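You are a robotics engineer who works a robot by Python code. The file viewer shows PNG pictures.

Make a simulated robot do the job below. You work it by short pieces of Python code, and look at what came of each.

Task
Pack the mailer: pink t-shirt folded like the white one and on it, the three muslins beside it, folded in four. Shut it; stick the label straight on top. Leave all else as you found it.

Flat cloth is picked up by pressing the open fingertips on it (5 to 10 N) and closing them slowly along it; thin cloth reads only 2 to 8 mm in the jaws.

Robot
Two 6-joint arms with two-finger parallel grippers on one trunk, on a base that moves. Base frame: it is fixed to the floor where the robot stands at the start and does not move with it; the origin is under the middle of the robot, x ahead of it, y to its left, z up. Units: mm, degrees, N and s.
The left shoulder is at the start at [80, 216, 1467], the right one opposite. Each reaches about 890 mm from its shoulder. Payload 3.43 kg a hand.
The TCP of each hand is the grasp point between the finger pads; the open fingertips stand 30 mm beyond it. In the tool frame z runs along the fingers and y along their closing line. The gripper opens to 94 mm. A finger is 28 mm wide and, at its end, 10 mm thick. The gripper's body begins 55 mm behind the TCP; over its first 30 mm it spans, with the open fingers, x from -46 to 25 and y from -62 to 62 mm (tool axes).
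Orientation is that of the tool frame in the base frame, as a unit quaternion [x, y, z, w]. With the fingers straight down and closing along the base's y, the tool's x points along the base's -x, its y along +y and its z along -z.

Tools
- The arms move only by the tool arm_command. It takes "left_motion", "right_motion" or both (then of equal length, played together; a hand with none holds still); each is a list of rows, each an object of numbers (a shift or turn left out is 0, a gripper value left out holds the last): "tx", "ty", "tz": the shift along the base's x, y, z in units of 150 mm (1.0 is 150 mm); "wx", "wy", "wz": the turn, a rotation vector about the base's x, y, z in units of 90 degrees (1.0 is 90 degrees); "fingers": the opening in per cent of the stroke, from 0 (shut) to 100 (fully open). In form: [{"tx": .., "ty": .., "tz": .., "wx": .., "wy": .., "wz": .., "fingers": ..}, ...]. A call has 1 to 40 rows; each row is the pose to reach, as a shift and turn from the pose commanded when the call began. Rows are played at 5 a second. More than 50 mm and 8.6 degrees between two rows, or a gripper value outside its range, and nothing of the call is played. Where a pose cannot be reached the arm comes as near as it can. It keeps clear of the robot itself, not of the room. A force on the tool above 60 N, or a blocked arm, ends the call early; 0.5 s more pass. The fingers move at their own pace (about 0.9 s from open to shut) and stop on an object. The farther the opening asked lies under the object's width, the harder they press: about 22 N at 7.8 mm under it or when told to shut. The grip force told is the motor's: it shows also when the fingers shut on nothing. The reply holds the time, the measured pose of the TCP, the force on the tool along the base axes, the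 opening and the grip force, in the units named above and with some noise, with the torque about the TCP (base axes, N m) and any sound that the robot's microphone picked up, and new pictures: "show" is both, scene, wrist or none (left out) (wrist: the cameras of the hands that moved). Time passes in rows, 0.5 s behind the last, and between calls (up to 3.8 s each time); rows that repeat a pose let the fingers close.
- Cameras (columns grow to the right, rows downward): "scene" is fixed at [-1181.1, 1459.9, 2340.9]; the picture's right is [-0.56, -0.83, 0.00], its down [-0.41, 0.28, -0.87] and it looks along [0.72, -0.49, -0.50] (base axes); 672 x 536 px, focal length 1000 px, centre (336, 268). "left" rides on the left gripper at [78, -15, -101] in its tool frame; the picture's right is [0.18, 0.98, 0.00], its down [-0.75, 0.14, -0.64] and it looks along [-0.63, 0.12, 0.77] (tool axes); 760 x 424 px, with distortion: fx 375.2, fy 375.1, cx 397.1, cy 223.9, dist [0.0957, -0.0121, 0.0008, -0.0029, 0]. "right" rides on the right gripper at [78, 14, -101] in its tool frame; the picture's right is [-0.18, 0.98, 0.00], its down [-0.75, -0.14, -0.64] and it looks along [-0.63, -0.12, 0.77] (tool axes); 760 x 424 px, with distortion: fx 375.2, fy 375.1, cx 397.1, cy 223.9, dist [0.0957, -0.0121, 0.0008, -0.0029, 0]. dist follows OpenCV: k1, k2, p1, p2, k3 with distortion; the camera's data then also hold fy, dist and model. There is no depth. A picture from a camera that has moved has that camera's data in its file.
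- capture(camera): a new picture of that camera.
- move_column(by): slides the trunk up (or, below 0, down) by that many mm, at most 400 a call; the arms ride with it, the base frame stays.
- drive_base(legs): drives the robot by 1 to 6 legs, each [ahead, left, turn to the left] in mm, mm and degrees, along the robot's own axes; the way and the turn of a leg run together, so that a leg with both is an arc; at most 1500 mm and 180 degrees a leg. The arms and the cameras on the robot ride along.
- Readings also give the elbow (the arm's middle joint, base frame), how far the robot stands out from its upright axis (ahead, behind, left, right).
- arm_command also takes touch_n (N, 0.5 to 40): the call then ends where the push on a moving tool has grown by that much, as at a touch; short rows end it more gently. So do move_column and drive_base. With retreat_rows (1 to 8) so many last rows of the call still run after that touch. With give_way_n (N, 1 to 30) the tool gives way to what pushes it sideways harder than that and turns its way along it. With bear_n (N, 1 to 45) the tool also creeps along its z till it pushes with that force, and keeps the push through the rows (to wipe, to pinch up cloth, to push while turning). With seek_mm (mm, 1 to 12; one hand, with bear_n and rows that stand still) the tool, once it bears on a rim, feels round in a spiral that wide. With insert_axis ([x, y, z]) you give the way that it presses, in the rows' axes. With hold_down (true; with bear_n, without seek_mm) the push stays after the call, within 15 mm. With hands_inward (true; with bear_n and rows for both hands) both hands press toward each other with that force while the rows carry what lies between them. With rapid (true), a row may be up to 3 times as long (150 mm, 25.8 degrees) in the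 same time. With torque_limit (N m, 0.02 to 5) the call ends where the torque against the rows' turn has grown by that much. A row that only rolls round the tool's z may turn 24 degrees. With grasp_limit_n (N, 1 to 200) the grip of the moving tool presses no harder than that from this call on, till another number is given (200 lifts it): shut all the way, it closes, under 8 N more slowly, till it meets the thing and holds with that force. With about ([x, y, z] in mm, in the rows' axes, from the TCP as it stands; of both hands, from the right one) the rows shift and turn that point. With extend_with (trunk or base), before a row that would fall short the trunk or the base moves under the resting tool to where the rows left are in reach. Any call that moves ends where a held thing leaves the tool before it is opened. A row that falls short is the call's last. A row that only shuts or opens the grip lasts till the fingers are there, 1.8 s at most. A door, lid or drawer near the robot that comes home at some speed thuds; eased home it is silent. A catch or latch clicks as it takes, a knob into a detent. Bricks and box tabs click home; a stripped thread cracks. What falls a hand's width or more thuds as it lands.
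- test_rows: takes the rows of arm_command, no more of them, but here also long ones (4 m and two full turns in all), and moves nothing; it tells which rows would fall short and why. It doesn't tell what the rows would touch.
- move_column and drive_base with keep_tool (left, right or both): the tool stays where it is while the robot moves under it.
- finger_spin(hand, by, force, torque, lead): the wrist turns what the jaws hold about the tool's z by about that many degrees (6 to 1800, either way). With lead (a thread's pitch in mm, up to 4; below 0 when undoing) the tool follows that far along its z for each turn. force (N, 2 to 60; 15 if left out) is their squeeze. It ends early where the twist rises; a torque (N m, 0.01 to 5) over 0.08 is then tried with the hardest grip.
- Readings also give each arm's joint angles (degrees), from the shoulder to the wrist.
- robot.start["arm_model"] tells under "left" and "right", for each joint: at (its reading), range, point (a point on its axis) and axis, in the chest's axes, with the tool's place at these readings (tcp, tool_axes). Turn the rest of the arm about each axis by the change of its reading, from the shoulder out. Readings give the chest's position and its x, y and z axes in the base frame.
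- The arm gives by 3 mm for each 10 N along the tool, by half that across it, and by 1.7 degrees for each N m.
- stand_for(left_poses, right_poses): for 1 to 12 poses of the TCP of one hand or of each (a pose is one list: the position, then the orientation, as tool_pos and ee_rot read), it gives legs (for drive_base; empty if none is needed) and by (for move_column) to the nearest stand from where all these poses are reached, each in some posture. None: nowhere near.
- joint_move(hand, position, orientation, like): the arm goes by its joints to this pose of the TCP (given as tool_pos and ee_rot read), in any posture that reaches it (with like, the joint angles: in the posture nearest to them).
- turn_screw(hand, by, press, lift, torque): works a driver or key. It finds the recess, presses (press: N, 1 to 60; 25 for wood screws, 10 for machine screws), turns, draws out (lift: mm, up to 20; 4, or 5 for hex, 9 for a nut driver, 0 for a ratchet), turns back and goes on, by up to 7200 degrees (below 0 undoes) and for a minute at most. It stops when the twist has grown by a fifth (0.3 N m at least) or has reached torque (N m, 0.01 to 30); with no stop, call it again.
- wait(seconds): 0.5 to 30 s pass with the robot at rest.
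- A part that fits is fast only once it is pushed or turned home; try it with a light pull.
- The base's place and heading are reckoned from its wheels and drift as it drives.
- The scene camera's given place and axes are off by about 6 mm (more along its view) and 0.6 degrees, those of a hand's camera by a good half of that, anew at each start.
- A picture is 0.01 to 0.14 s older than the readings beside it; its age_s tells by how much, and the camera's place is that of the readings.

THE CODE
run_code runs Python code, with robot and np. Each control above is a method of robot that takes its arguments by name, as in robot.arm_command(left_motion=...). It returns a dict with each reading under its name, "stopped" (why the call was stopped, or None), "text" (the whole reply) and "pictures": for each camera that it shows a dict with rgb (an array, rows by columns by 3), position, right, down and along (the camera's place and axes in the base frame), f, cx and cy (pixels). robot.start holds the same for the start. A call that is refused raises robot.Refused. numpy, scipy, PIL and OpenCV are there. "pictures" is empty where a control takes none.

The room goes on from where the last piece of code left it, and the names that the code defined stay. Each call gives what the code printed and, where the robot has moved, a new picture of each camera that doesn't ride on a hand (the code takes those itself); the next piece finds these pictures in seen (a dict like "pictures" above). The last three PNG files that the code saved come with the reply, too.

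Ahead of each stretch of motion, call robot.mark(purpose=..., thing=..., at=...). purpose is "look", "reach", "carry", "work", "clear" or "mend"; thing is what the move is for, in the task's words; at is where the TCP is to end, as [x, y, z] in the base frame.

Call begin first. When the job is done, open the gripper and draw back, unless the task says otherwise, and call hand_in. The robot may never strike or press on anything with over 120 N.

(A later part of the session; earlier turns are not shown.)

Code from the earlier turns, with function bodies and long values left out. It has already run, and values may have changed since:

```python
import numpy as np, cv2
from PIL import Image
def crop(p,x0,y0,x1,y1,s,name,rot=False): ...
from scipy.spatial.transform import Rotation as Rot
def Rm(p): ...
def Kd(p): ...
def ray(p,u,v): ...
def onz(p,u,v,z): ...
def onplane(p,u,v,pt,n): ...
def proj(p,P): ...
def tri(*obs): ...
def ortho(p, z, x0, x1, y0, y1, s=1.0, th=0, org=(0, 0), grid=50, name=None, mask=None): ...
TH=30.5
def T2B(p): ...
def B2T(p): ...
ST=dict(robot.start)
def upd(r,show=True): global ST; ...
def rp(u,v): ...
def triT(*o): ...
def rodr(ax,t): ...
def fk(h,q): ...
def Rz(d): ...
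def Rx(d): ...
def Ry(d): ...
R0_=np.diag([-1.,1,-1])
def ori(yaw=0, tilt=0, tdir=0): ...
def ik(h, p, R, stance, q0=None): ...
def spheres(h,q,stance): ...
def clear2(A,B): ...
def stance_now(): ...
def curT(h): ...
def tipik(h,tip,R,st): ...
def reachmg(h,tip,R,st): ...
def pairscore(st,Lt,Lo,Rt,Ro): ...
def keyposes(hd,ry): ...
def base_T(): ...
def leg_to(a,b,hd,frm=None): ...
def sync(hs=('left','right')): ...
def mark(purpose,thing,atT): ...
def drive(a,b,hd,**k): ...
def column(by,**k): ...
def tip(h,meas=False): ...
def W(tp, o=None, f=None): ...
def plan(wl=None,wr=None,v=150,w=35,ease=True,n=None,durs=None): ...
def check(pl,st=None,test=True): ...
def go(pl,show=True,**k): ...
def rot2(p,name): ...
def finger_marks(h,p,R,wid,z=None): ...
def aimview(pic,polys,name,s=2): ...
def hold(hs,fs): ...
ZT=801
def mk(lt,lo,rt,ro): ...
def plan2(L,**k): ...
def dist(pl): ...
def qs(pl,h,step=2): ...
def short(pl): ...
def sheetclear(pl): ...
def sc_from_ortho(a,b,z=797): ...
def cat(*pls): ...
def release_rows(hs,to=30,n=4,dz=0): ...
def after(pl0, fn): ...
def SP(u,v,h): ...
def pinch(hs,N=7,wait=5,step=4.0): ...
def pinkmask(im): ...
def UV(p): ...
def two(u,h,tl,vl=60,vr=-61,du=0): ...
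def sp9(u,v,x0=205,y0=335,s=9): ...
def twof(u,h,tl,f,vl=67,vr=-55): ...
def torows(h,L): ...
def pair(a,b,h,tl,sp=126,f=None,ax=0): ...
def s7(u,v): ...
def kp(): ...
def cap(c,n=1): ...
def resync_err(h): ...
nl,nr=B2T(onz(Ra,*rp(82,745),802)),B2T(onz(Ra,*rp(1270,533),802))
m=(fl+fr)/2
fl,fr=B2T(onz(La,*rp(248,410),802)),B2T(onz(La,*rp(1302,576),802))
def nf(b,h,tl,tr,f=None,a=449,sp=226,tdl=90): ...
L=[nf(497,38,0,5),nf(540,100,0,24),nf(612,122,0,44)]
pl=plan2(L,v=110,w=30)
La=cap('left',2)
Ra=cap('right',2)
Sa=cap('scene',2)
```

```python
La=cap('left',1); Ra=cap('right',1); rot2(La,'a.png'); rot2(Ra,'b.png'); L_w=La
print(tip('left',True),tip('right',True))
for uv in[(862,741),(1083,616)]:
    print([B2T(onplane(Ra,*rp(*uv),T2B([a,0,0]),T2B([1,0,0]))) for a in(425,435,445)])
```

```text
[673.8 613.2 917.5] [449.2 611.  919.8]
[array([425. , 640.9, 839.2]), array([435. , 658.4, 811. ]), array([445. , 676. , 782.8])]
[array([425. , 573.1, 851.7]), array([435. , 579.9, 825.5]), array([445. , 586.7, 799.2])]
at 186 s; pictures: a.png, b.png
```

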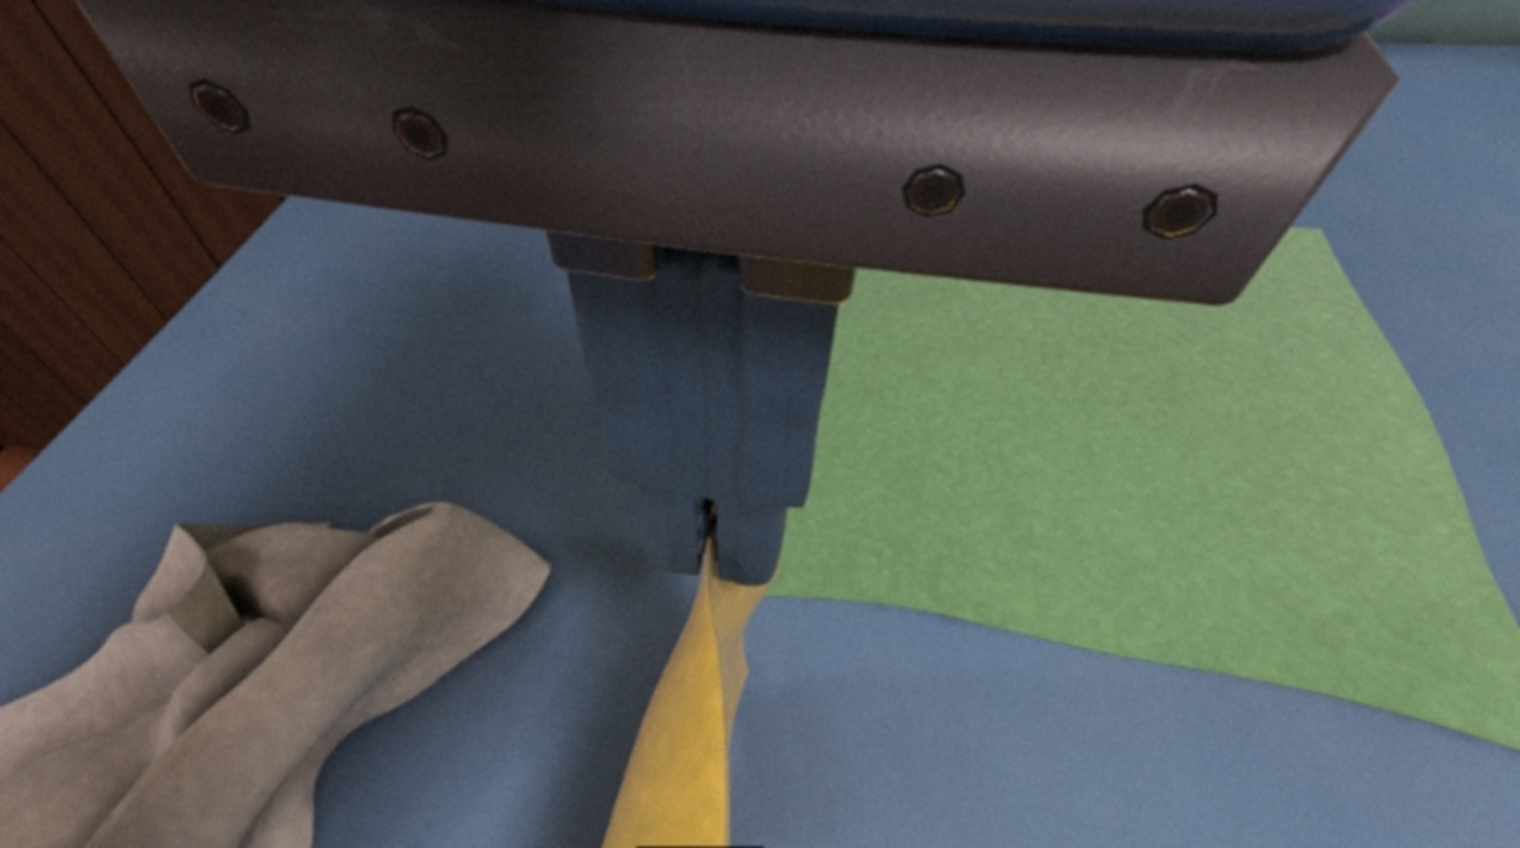

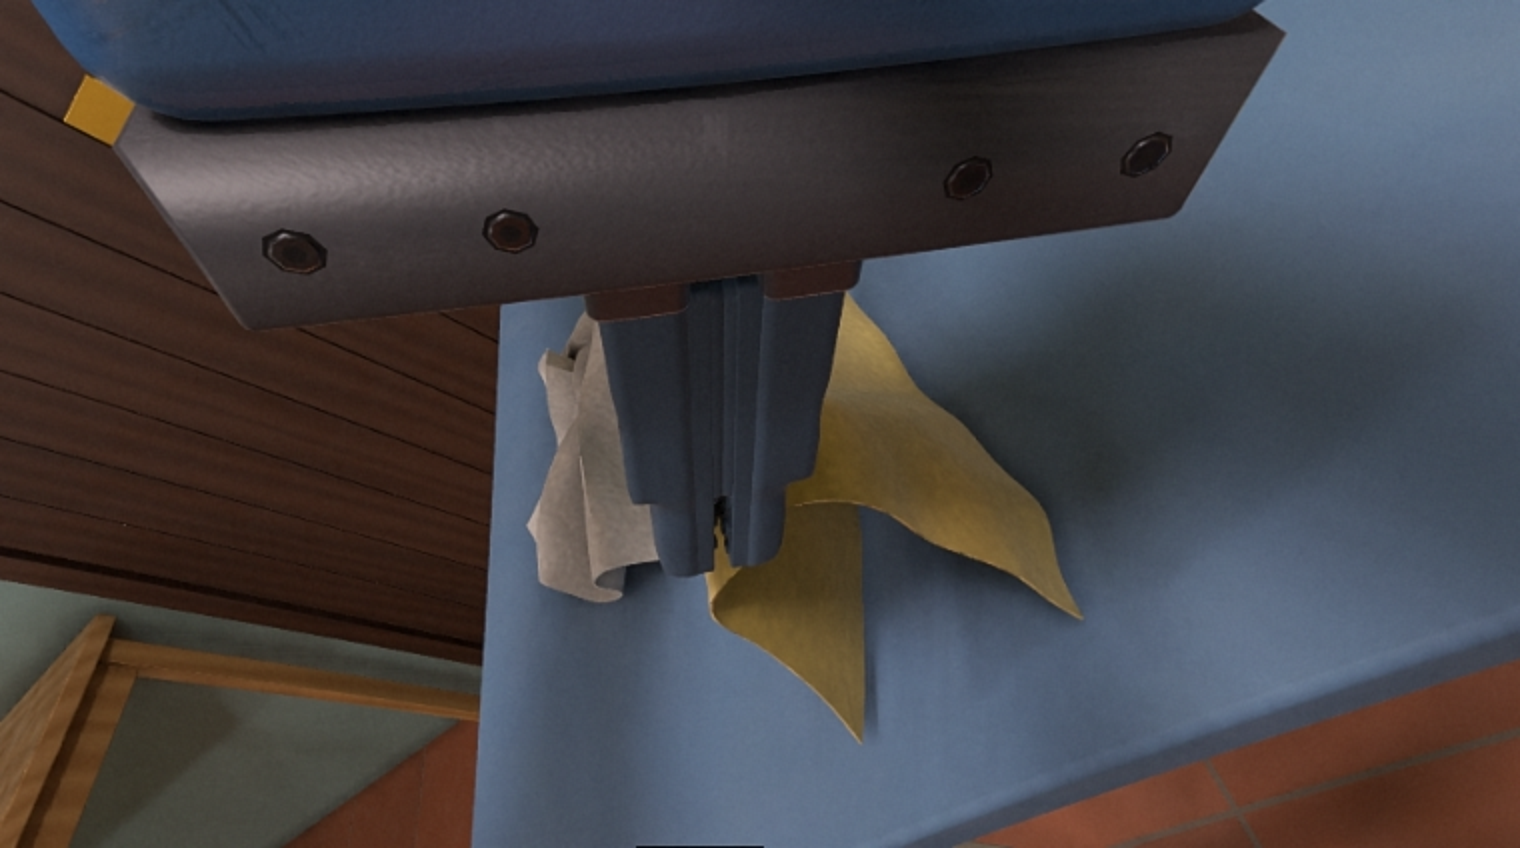

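```python
def nf(b,h,tl,tr,f=None,a=449,sp=226,tdl=20): return W([a+sp,b,ZT+h],(0,tl,tdl),f),W([a,b,ZT+h],(0,tr,85),f)
L=[nf(604,111,0,43),nf(575,106,1,42),nf(535,92,3,40),nf(490,56,6,36),nf(458,22,9,29),nf(450,11,10,25)]
pl=plan2(L,v=90,w=30); check(pl)
if 'every row' in short(pl):
    r=go(pl)
    La=cap('left',2); Ra=cap('right',2); rot2(La,'a.png'); rot2(Ra,'b.png')
```

```text
left N 14 min margin 9 at 0 max step 17.0 1.0
right N 14 min margin 24 at 9 max step 16.7 3.2
min arm clearance 53 at 13
every row is in reach
t 189.7 stopped None base [-196.6, 483.9, 30.8] chest [-199.5, 485.6, 1385.7]
  left T [669.6 449.5 835.8] F [0.7 1.2 0.8] w 2.1 gf 15.5 q [-31.7, 40.5, 0.0, 38.7, -8.0, -73.6, 33.7]
  right T [448.2 436.5 836.2] F [ 0.6 -0.7 -1.9] w 1.8 gf 8.6 q [-9.0, -10.2, 0.0, 106.8, 24.4, -90.7, 10.5]
  >> ["left joints allow a turn about the tool's z of: [200.0, -130.0]", "right joints allow a turn about the tool's z of: [160.0, -180.0]"]
at 190 s; pictures: scene, a.png, b.png
```

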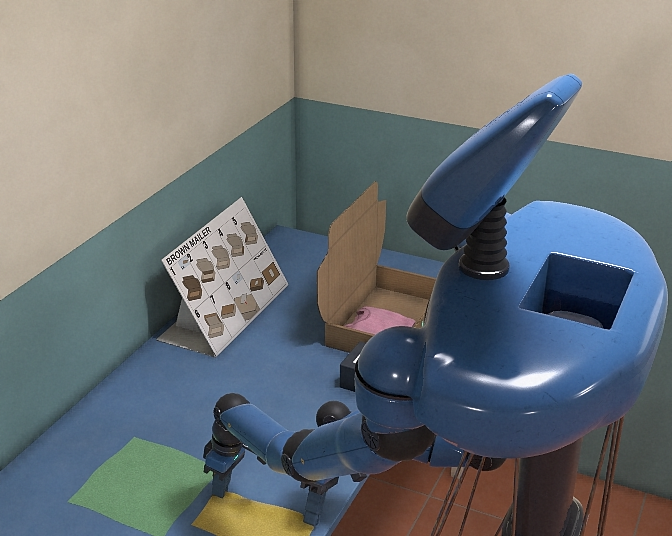

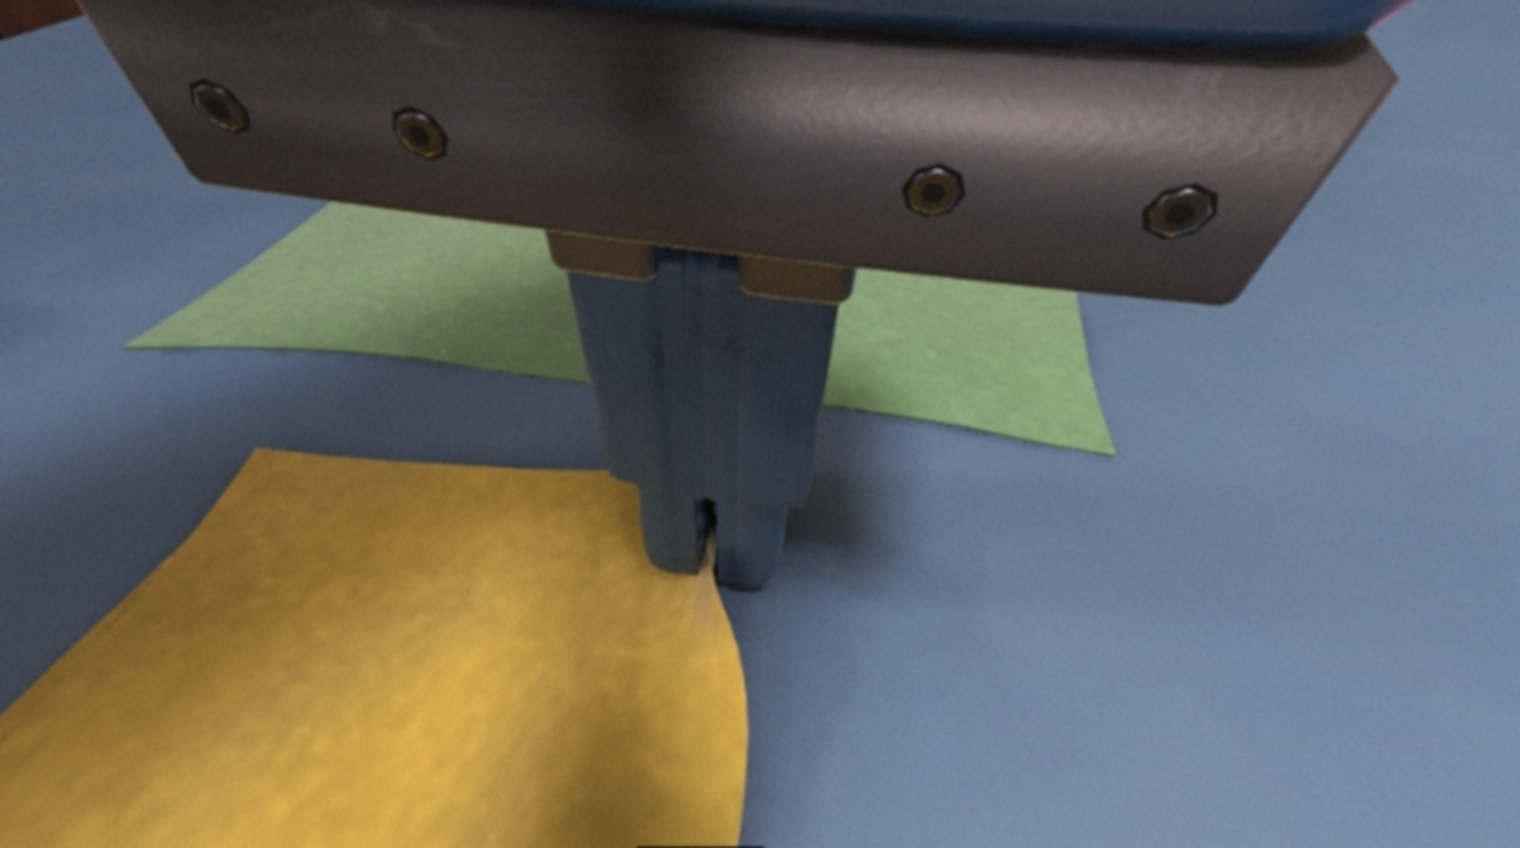

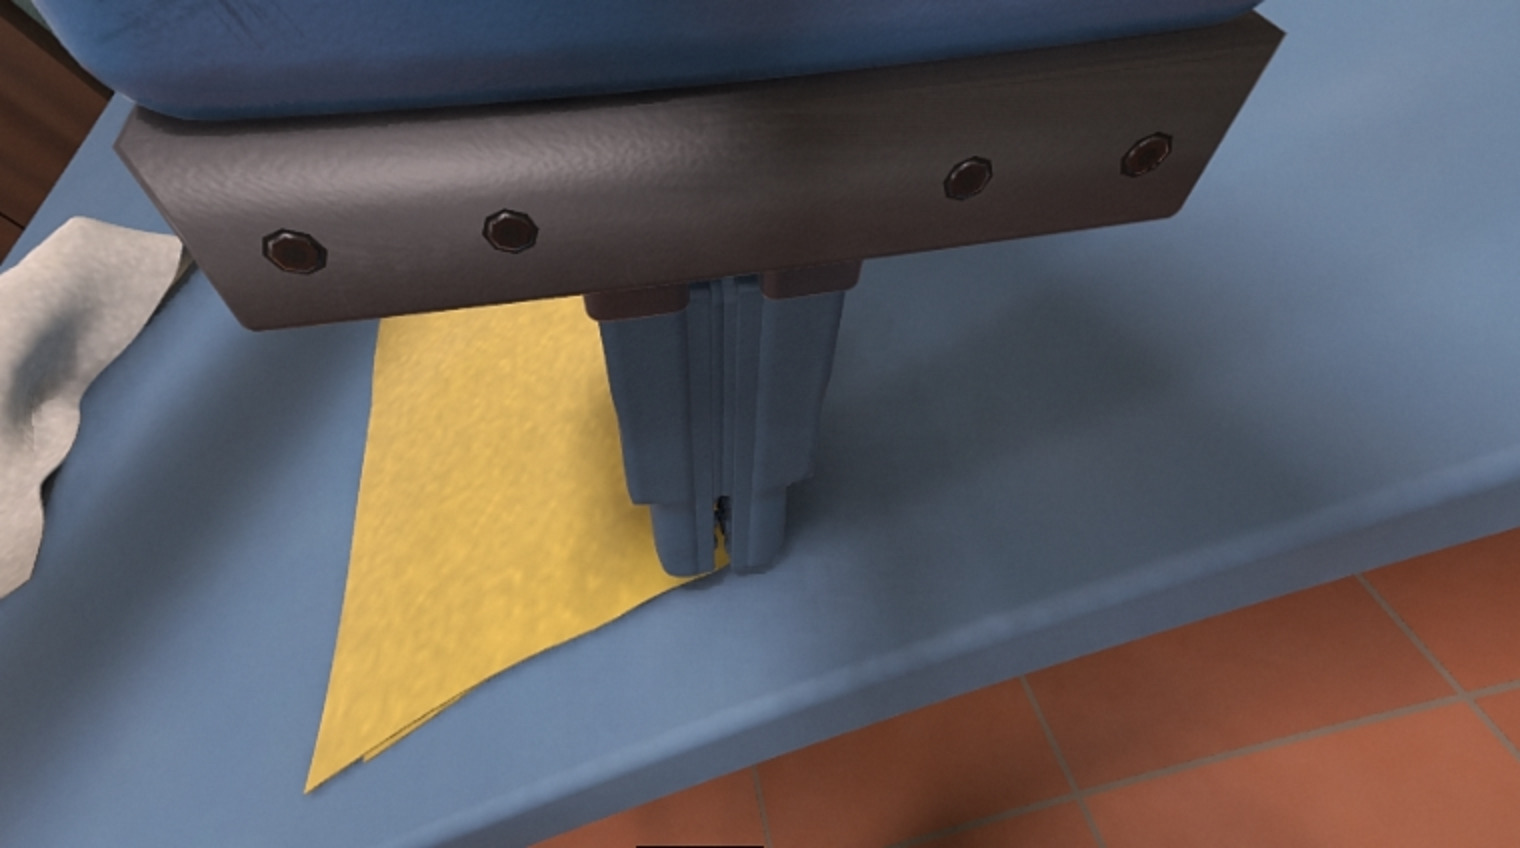

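```python
S=cap('scene',3); L=cap('left',2); R=cap('right',2)
im=ortho(S,ZT+2,380,1050,300,1000,1.3,th=TH,name='s.png')
rot2(L,'l.png'); rot2(R,'r.png')
print(tip('left',True),tip('right',True))
print(ST['text'] if 'text' in ST else ST.keys())
```

```text
[674.2 451.4 806.2] [449.  449.2 809. ]
t: 0.0
left_tool_pos: [496.5, 242.6, 1017.1]
left_ee_rot: [0.0, 1.0, 0.0, 0.0]
left_force: [0.0, 0.0, 0.0]
left_moment: [0.0, 0.0, 0.0]
left_grip_width: 94.1
left_grip_force: 0.0
left_joint angles: [3.7, 12.4, 0.0, 102.8, 0.0, -115.2, -3.7]
left_elbow: [194.0, 223.0, 1121.0]
right_tool_pos: [538.2, -245.0, 949.1]
right_ee_rot: [0.0, 1.0, 0.0, 0.0]
right_force: [0.0, 0.0, 0.0]
right_moment: [0.0, 0.0, 0.0]
right_grip_width: 94.1
right_grip_force: 0.0
right_joint angles: [3.7, 16.8, 0.0, 84.2, 0.0, -101.0, -3.7]
right_elbow: [220.0, -225.0, 1130.0]
trunk travel left (down, up): [-798.0, 42.0]
robot x, y, heading: [0.0, -2.4, -0.1]
stands out: [580.0, 330.0, 300.0, 310.0]
chest position: [0.3, 0.0, 1466.4]
chest axes: [[1.0, 0.0, -0.0002], [0.0, 1.0, 0.0], [0.0002, 0.0, 1.0]]
at 190 s; pictures: s.png, l.png, r.png
```

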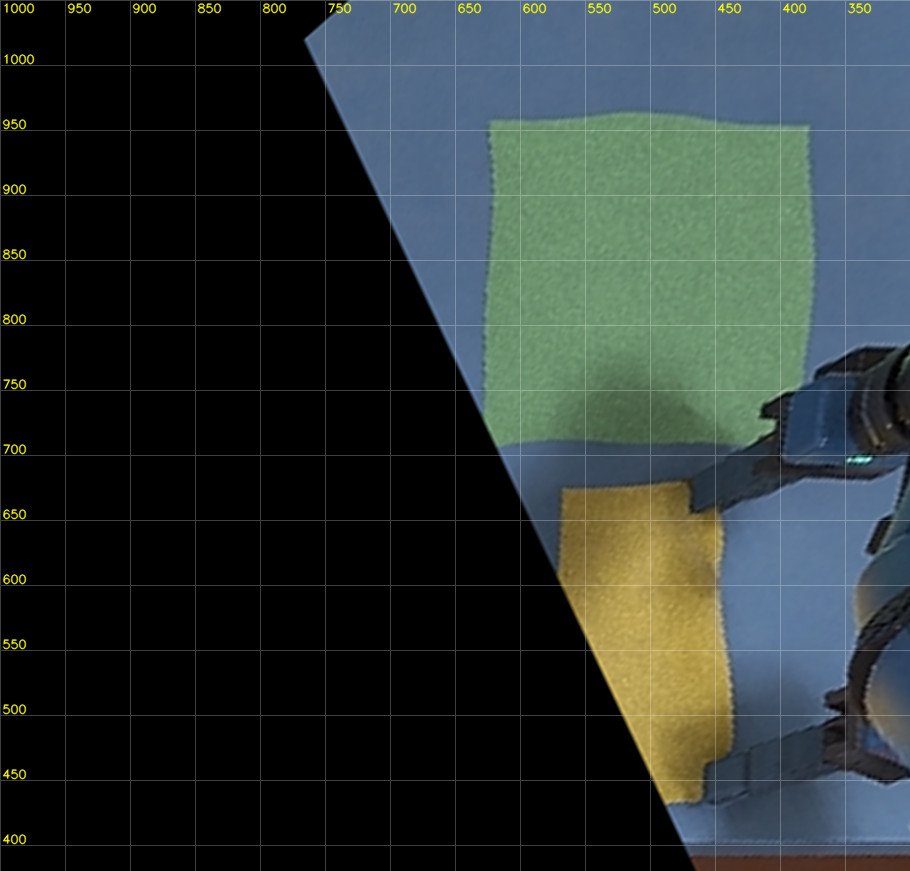

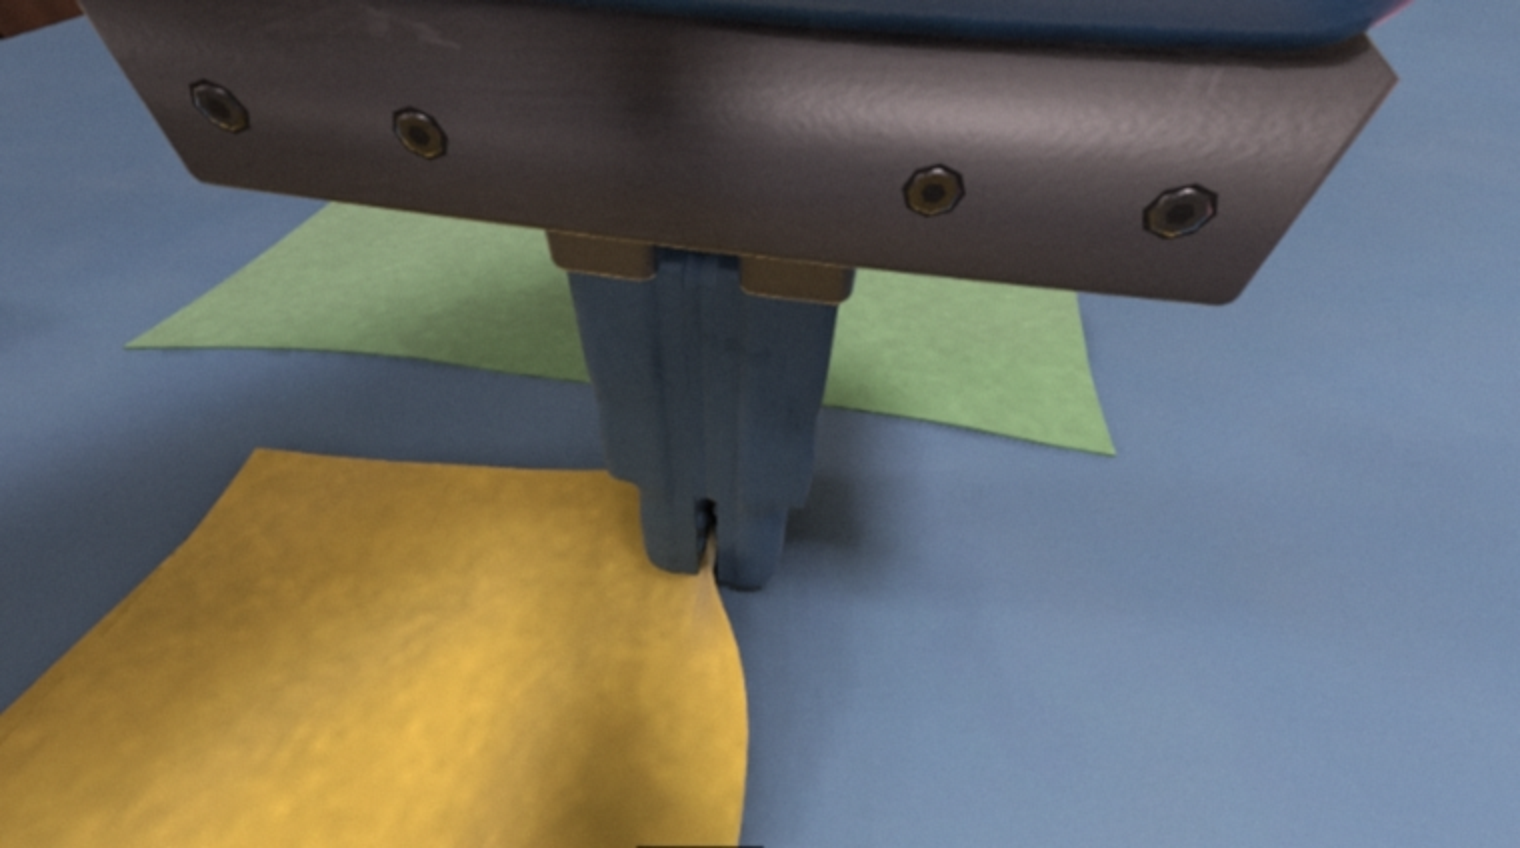

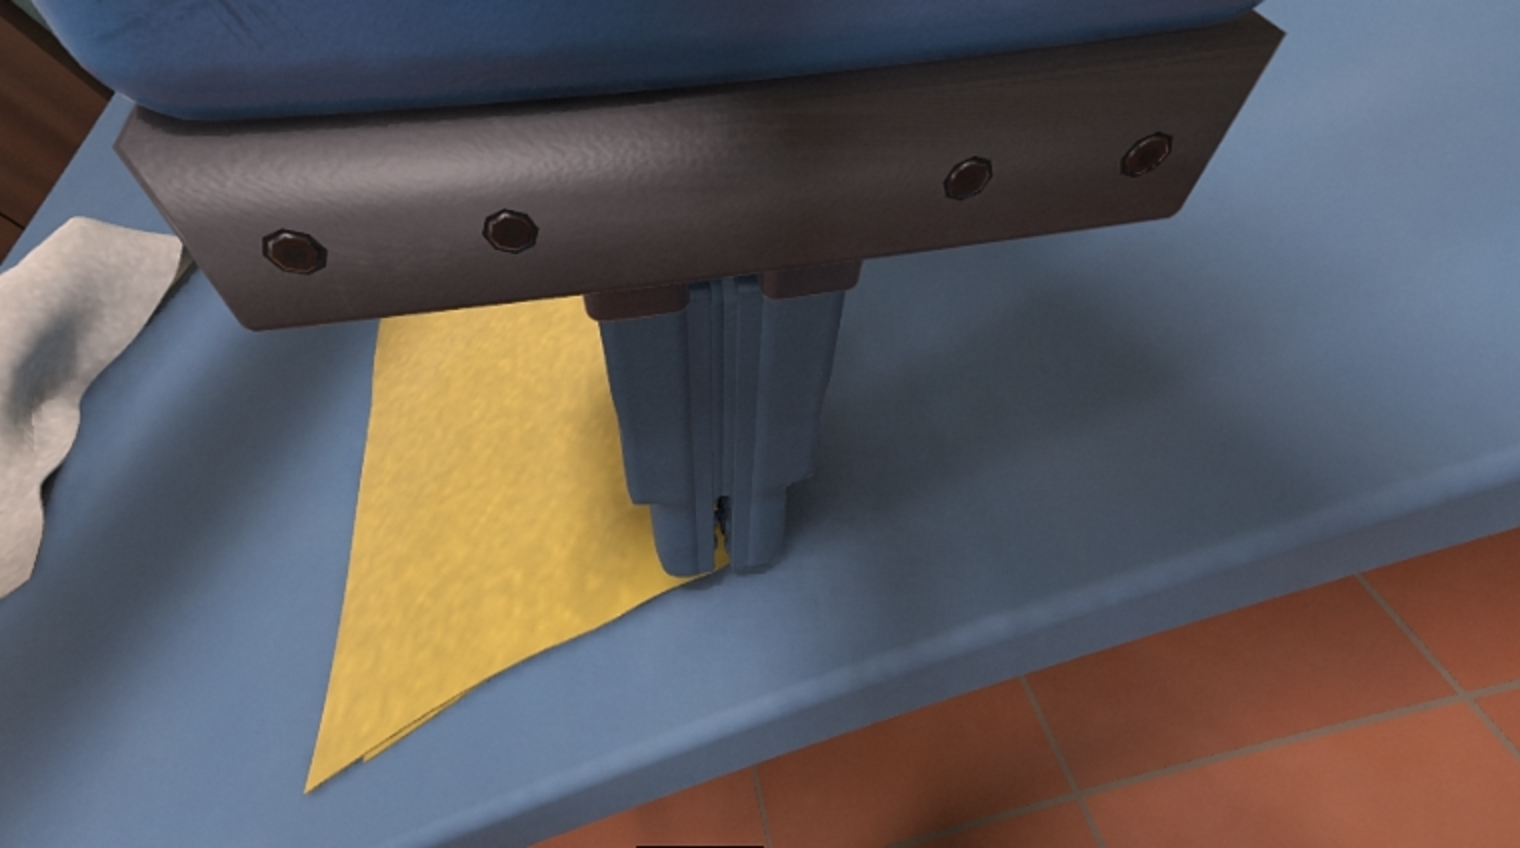

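```python
oL=ortho(L,ZT+3,400,720,400,620,2,th=TH); oR=ortho(R,ZT+3,400,720,400,620,2,th=TH)
Image.fromarray(np.hstack([oL,oR])).save('o.png')
rel=plan2([ (W([675,449,ZT+12],(0,10,20),12),W([449,449,ZT+13],(0,25,85),12)),
            (W([675,446,ZT+13],(0,10,20),20),W([449,446,ZT+15],(0,25,85),20)),
            (W([675,428,ZT+14],(0,10,20),22),W([449,428,ZT+16],(0,25,85),22))],durs=[.5,.4,.5],ease=False)
def nxt():
    return plan2([(W([672,424,ZT+40],(0,10,20),26),W([449,412,ZT+42],(0,25,85),26)),
                  (W([640,530,ZT+75],(-40,8,0),32),W([470,400,ZT+75],(35,12,60),32)),
                  (W([580,585,ZT+70],(-80,3,0),38),W([535,415,ZT+70],(78,4,20),38)),
                  pair(557,503,50,0,124,38)],v=170,w=38)
p2=after(rel,nxt)
pl=cat(rel,p2); check(pl)
```

```text
left N 23 min margin 10 at 20 max step 26.7 7.1
right N 23 min margin 8 at 16 max step 22.5 7.1
min arm clearance 28 at 22
every row is in reach
at 190 s; pictures: scene, o.png
```

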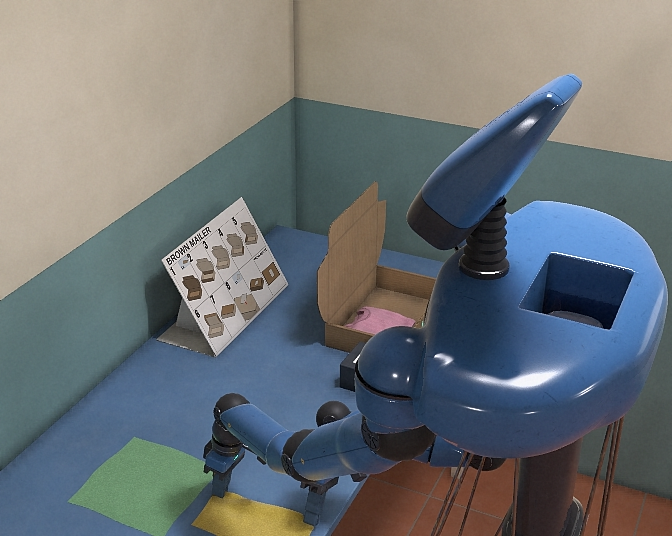

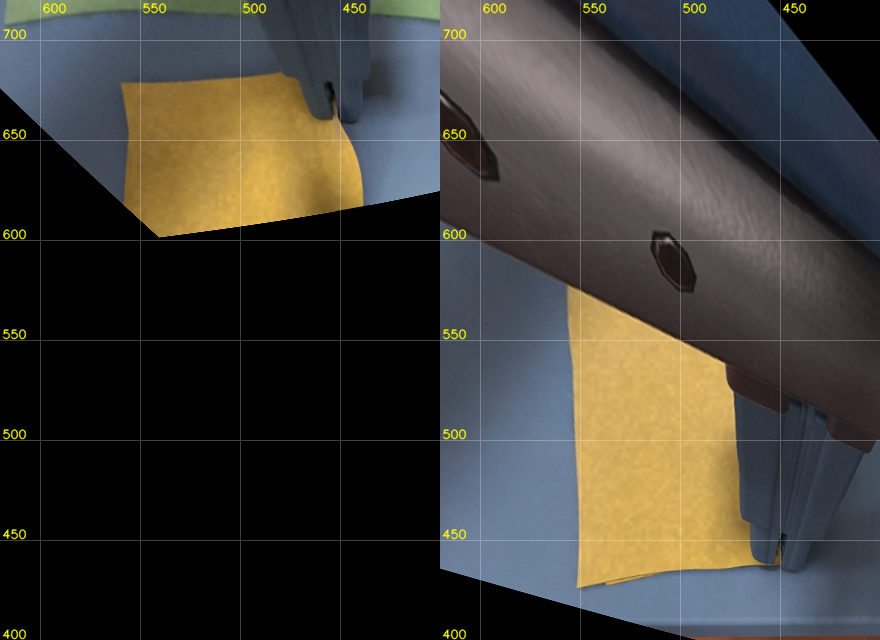

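```python
def nxt():
    return plan2([(W([672,424,ZT+40],(0,10,20),26),W([449,412,ZT+42],(0,25,85),26)),
                  (W([640,526,ZT+72],(-40,8,0),32),W([470,398,ZT+72],(35,12,60),32)),
                  (W([580,580,ZT+66],(-80,3,0),38),W([535,412,ZT+66],(78,4,20),38)),
                  pair(555,497,50,0,122,38)],v=170,w=38)
p2=after(rel,nxt); pl=cat(rel,p2)
mark('clear','yellow muslin',[675,428,ZT+44]); r=go(rel)
mark('reach','yellow muslin',[555,558,ZT+80]); r=go(p2)
L=cap('left',2); R=cap('right',2)
oL=ortho(L,ZT+3,400,720,400,620,2,th=TH); oR=ortho(R,ZT+3,400,720,400,620,2,th=TH)
Image.fromarray(np.hstack([oL,oR])).save('o.png'); rot2(L,'l.png'); rot2(R,'r.png')
```

```text
t 191.7 stopped None base [-196.6, 483.9, 30.8] chest [-199.2, 485.1, 1385.7]
  left T [669.5 427.  839.2] F [0.7 1.1 0.9] w 21.3 gf 0.1 q [-33.6, 44.8, 0.0, 31.2, -8.3, -70.8, 36.1]
  right T [447.7 414.4 840.8] F [ 1.5 -0.3 -2. ] w 20.6 gf 0.1 q [-4.7, -10.8, 0.0, 108.1, 24.9, -93.1, 7.0]
  >> ["left joints allow a turn about the tool's z of: [200.0, -130.0]", "right joints allow a turn about the tool's z of: [160.0, -180.0]"]
t 195.4 stopped None base [-196.6, 483.9, 30.8] chest [-199.6, 485.5, 1385.7]
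  left T [554.  559.4 874.8] F [ 1.7 -1.1  0. ] w 38.1 gf 0.1 q [-24.0, 13.3, 0.0, 90.2, -0.5, -103.6, -66.2]
  right T [554.8 435.3 877.7] F [-0.3 -0.3 -0.3] w 37.4 gf 0.1 q [-18.3, 11.0, 0.0, 93.9, -0.5, -105.1, -71.7]
  >> ["left joints allow a turn about the tool's z of: [100.0, -230.0]", "right joints allow a turn about the tool's z of: [240.0, -100.0]"]
at 195 s; pictures: scene, o.png, l.png, r.png
```

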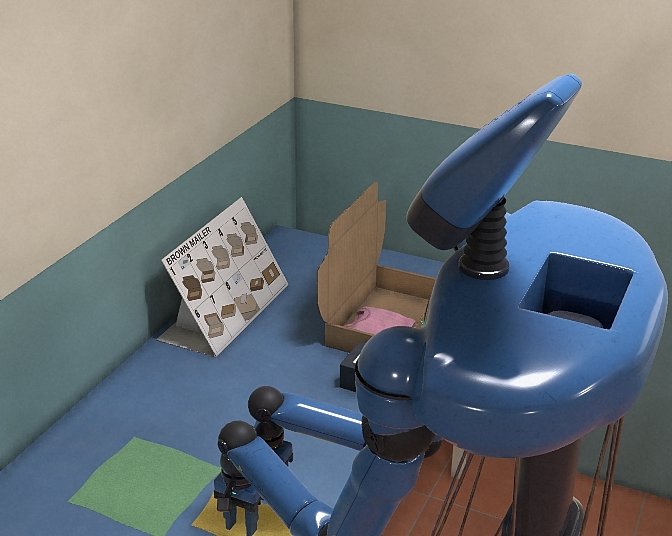

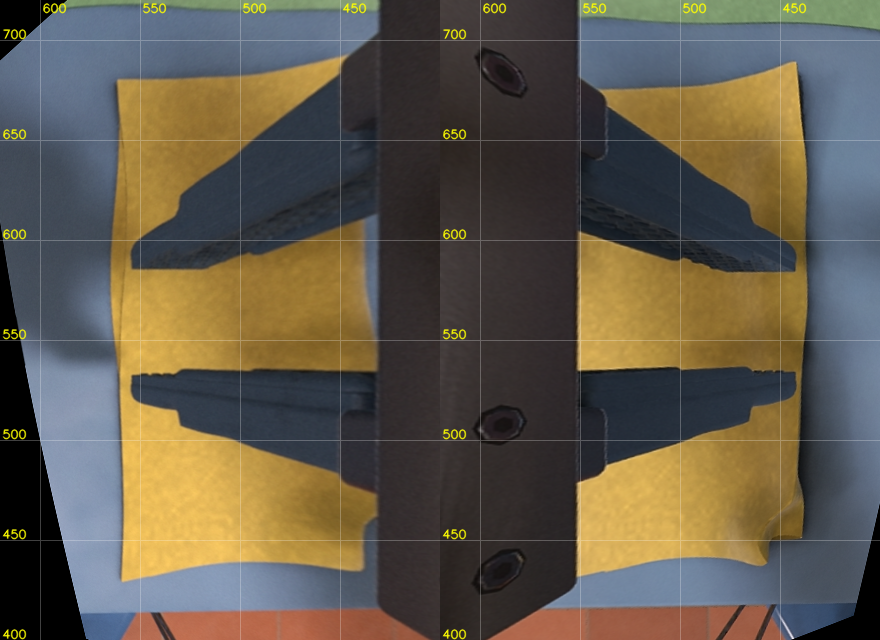

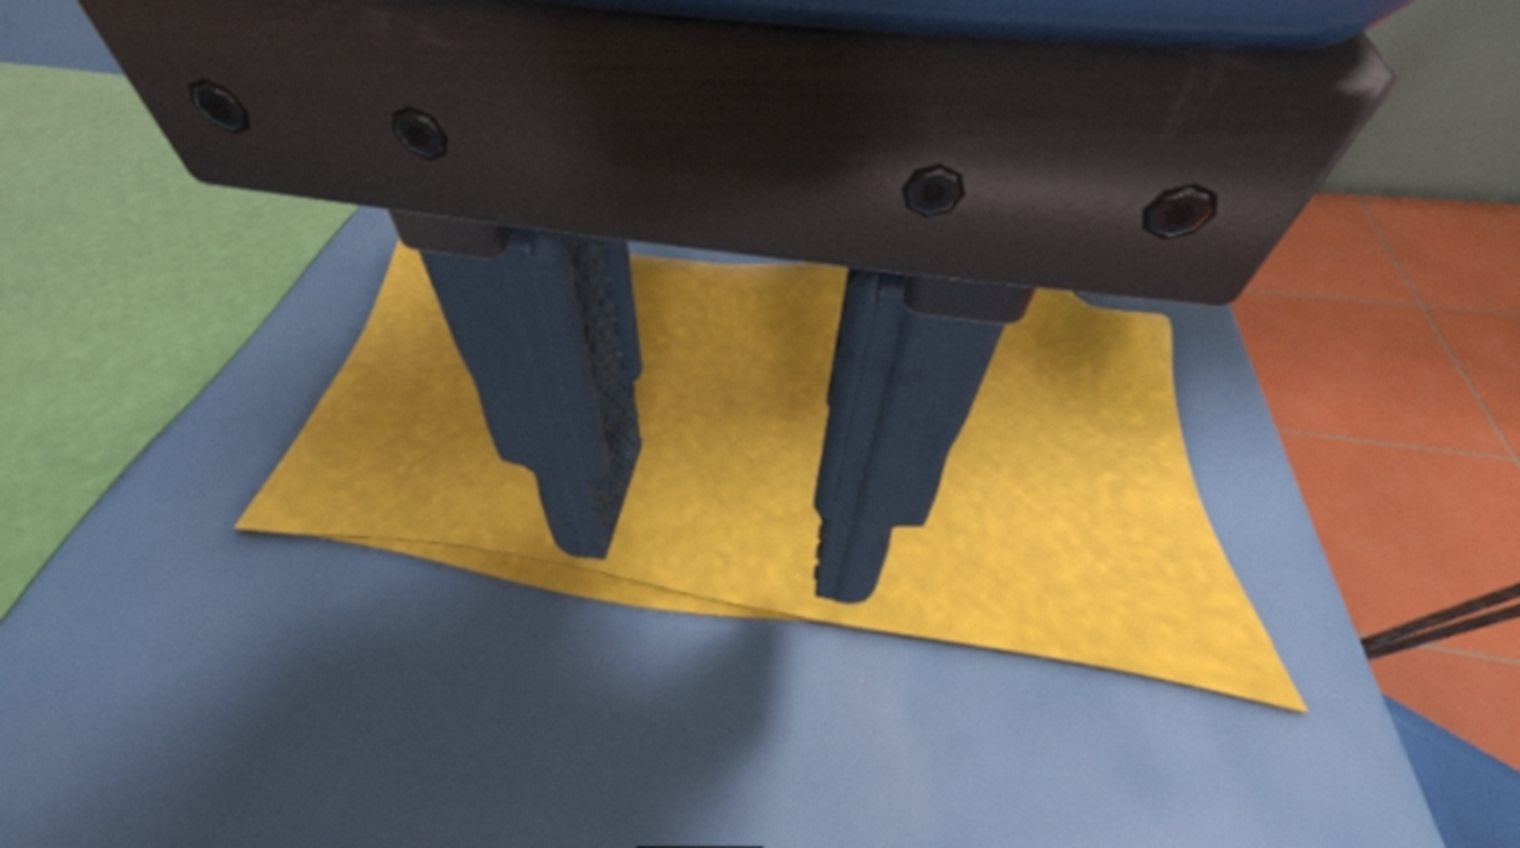

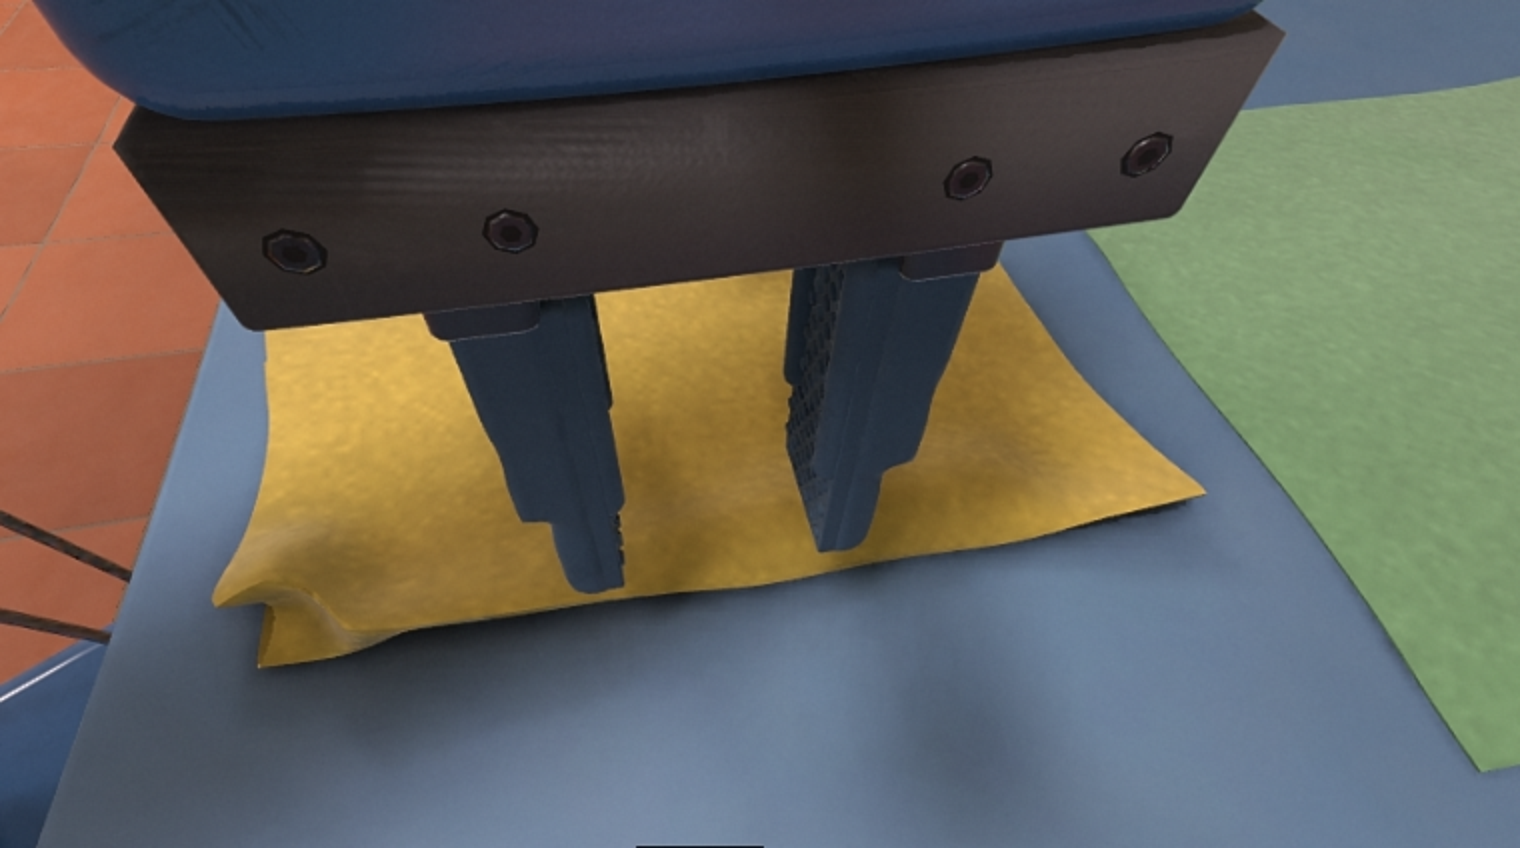

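```python
def pair2(a,b,h,tl,sp=112,f=None,inw=3,ax=0):
    d=Rz(ax)@np.array([0,sp/2,0]); c=np.array([a,b,ZT+h]); out=[]
    for s in (1,-1):
        R=Rz(ax)@rodr(np.array([0,-1.,0]),np.radians(tl))@rodr(np.array([-s*1.,0,0]),np.radians(inw))@Rz(-s*90)@R0_
        out.append(W(c+s*d,R,f))
    return tuple(out)
print(pair2(0,0,0,0)[0][1][:,2],pair2(0,0,0,0)[1][1][:,2], pair2(0,0,0,20)[0][1][:,2])
for sp,inw in((112,2),(110,3),(106,4),(104,3)):
    pl=plan2([pair2(557,497.5,8,0,sp,38,inw)],v=70); print(sp,inw); check(pl)
```

```text
[ 0.  -0.1 -1. ] [ 0.   0.1 -1. ] [ 0.3 -0.1 -0.9]
112 2
left N 5 min margin 12 at 0 max step 11.5 0.5
right N 5 min margin 10 at 0 max step 11.5 0.5
min arm clearance 24 at 3
every row is in reach
110 3
left N 5 min margin 12 at 0 max step 11.5 0.8
right N 5 min margin 11 at 0 max step 11.5 0.8
min arm clearance 26 at 2
every row is in reach
106 4
left N 5 min margin 12 at 0 max step 11.5 1.1
right N 5 min margin 11 at 0 max step 11.6 1.1
min arm clearance 26 at 1
every row is in reach
104 3
left N 5 min margin 12 at 0 max step 11.6 0.8
right N 5 min margin 11 at 0 max step 11.6 0.8
min arm clearance 20 at 4
every row is in reach
at 195 s; pictures: scene
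```

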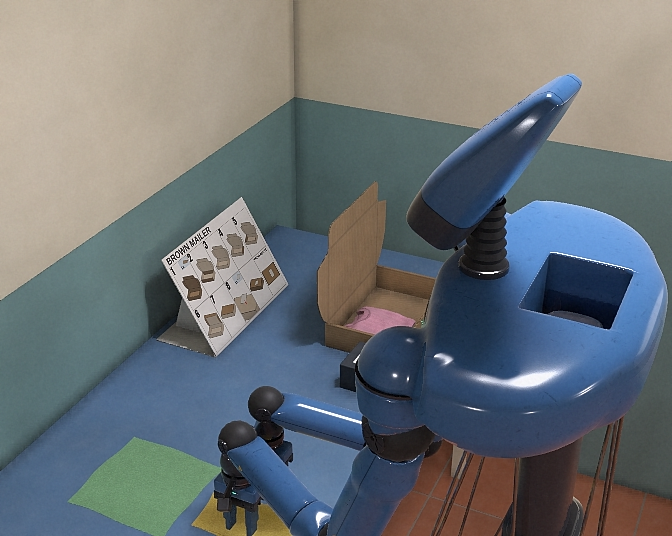

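```python
wl,wr=pair2(555,497.5,9,0,106,38,2.5); wr=(wr[0]+[6,0,0],wr[1],wr[2])
pl=plan2([(wl,wr)],v=70)
print(short(pl))
mark('reach','yellow muslin',[555,550,ZT+32]); r=go(pl,show=False)
r=pinch(['left','right'],9,3,3)
L=cap('left',2); R=cap('right',2); rot2(L,'l.png'); rot2(R,'r.png')
```

```text
every row is in reach
  >> ["left joints allow a turn about the tool's z of: [100.0, -230.0]", "right joints allow a turn about the tool's z of: [150.0, -100.0]"]
t 207.2 stopped None base [-196.6, 483.9, 30.8] chest [-201.5, 484.5, 1385.7]
  left T [553.9 552.2 832.3] F [ 0.7 -1.   9.4] w 2.1 gf 10.1 q [-23.8, 12.7, 0.0, 83.2, 1.9, -94.5, -66.0]
  right T [561.  444.  831.8] F [-1.7  0.9  8.8] w 2.1 gf 6.3 q [-18.1, 11.6, 0.0, 84.6, 1.7, -95.7, -71.7]
  >> ["left joints allow a turn about the tool's z of: [100.0, -230.0]", "right joints allow a turn about the tool's z of: [240.0, -100.0]"]
at 207 s; pictures: scene, l.png, r.png
```

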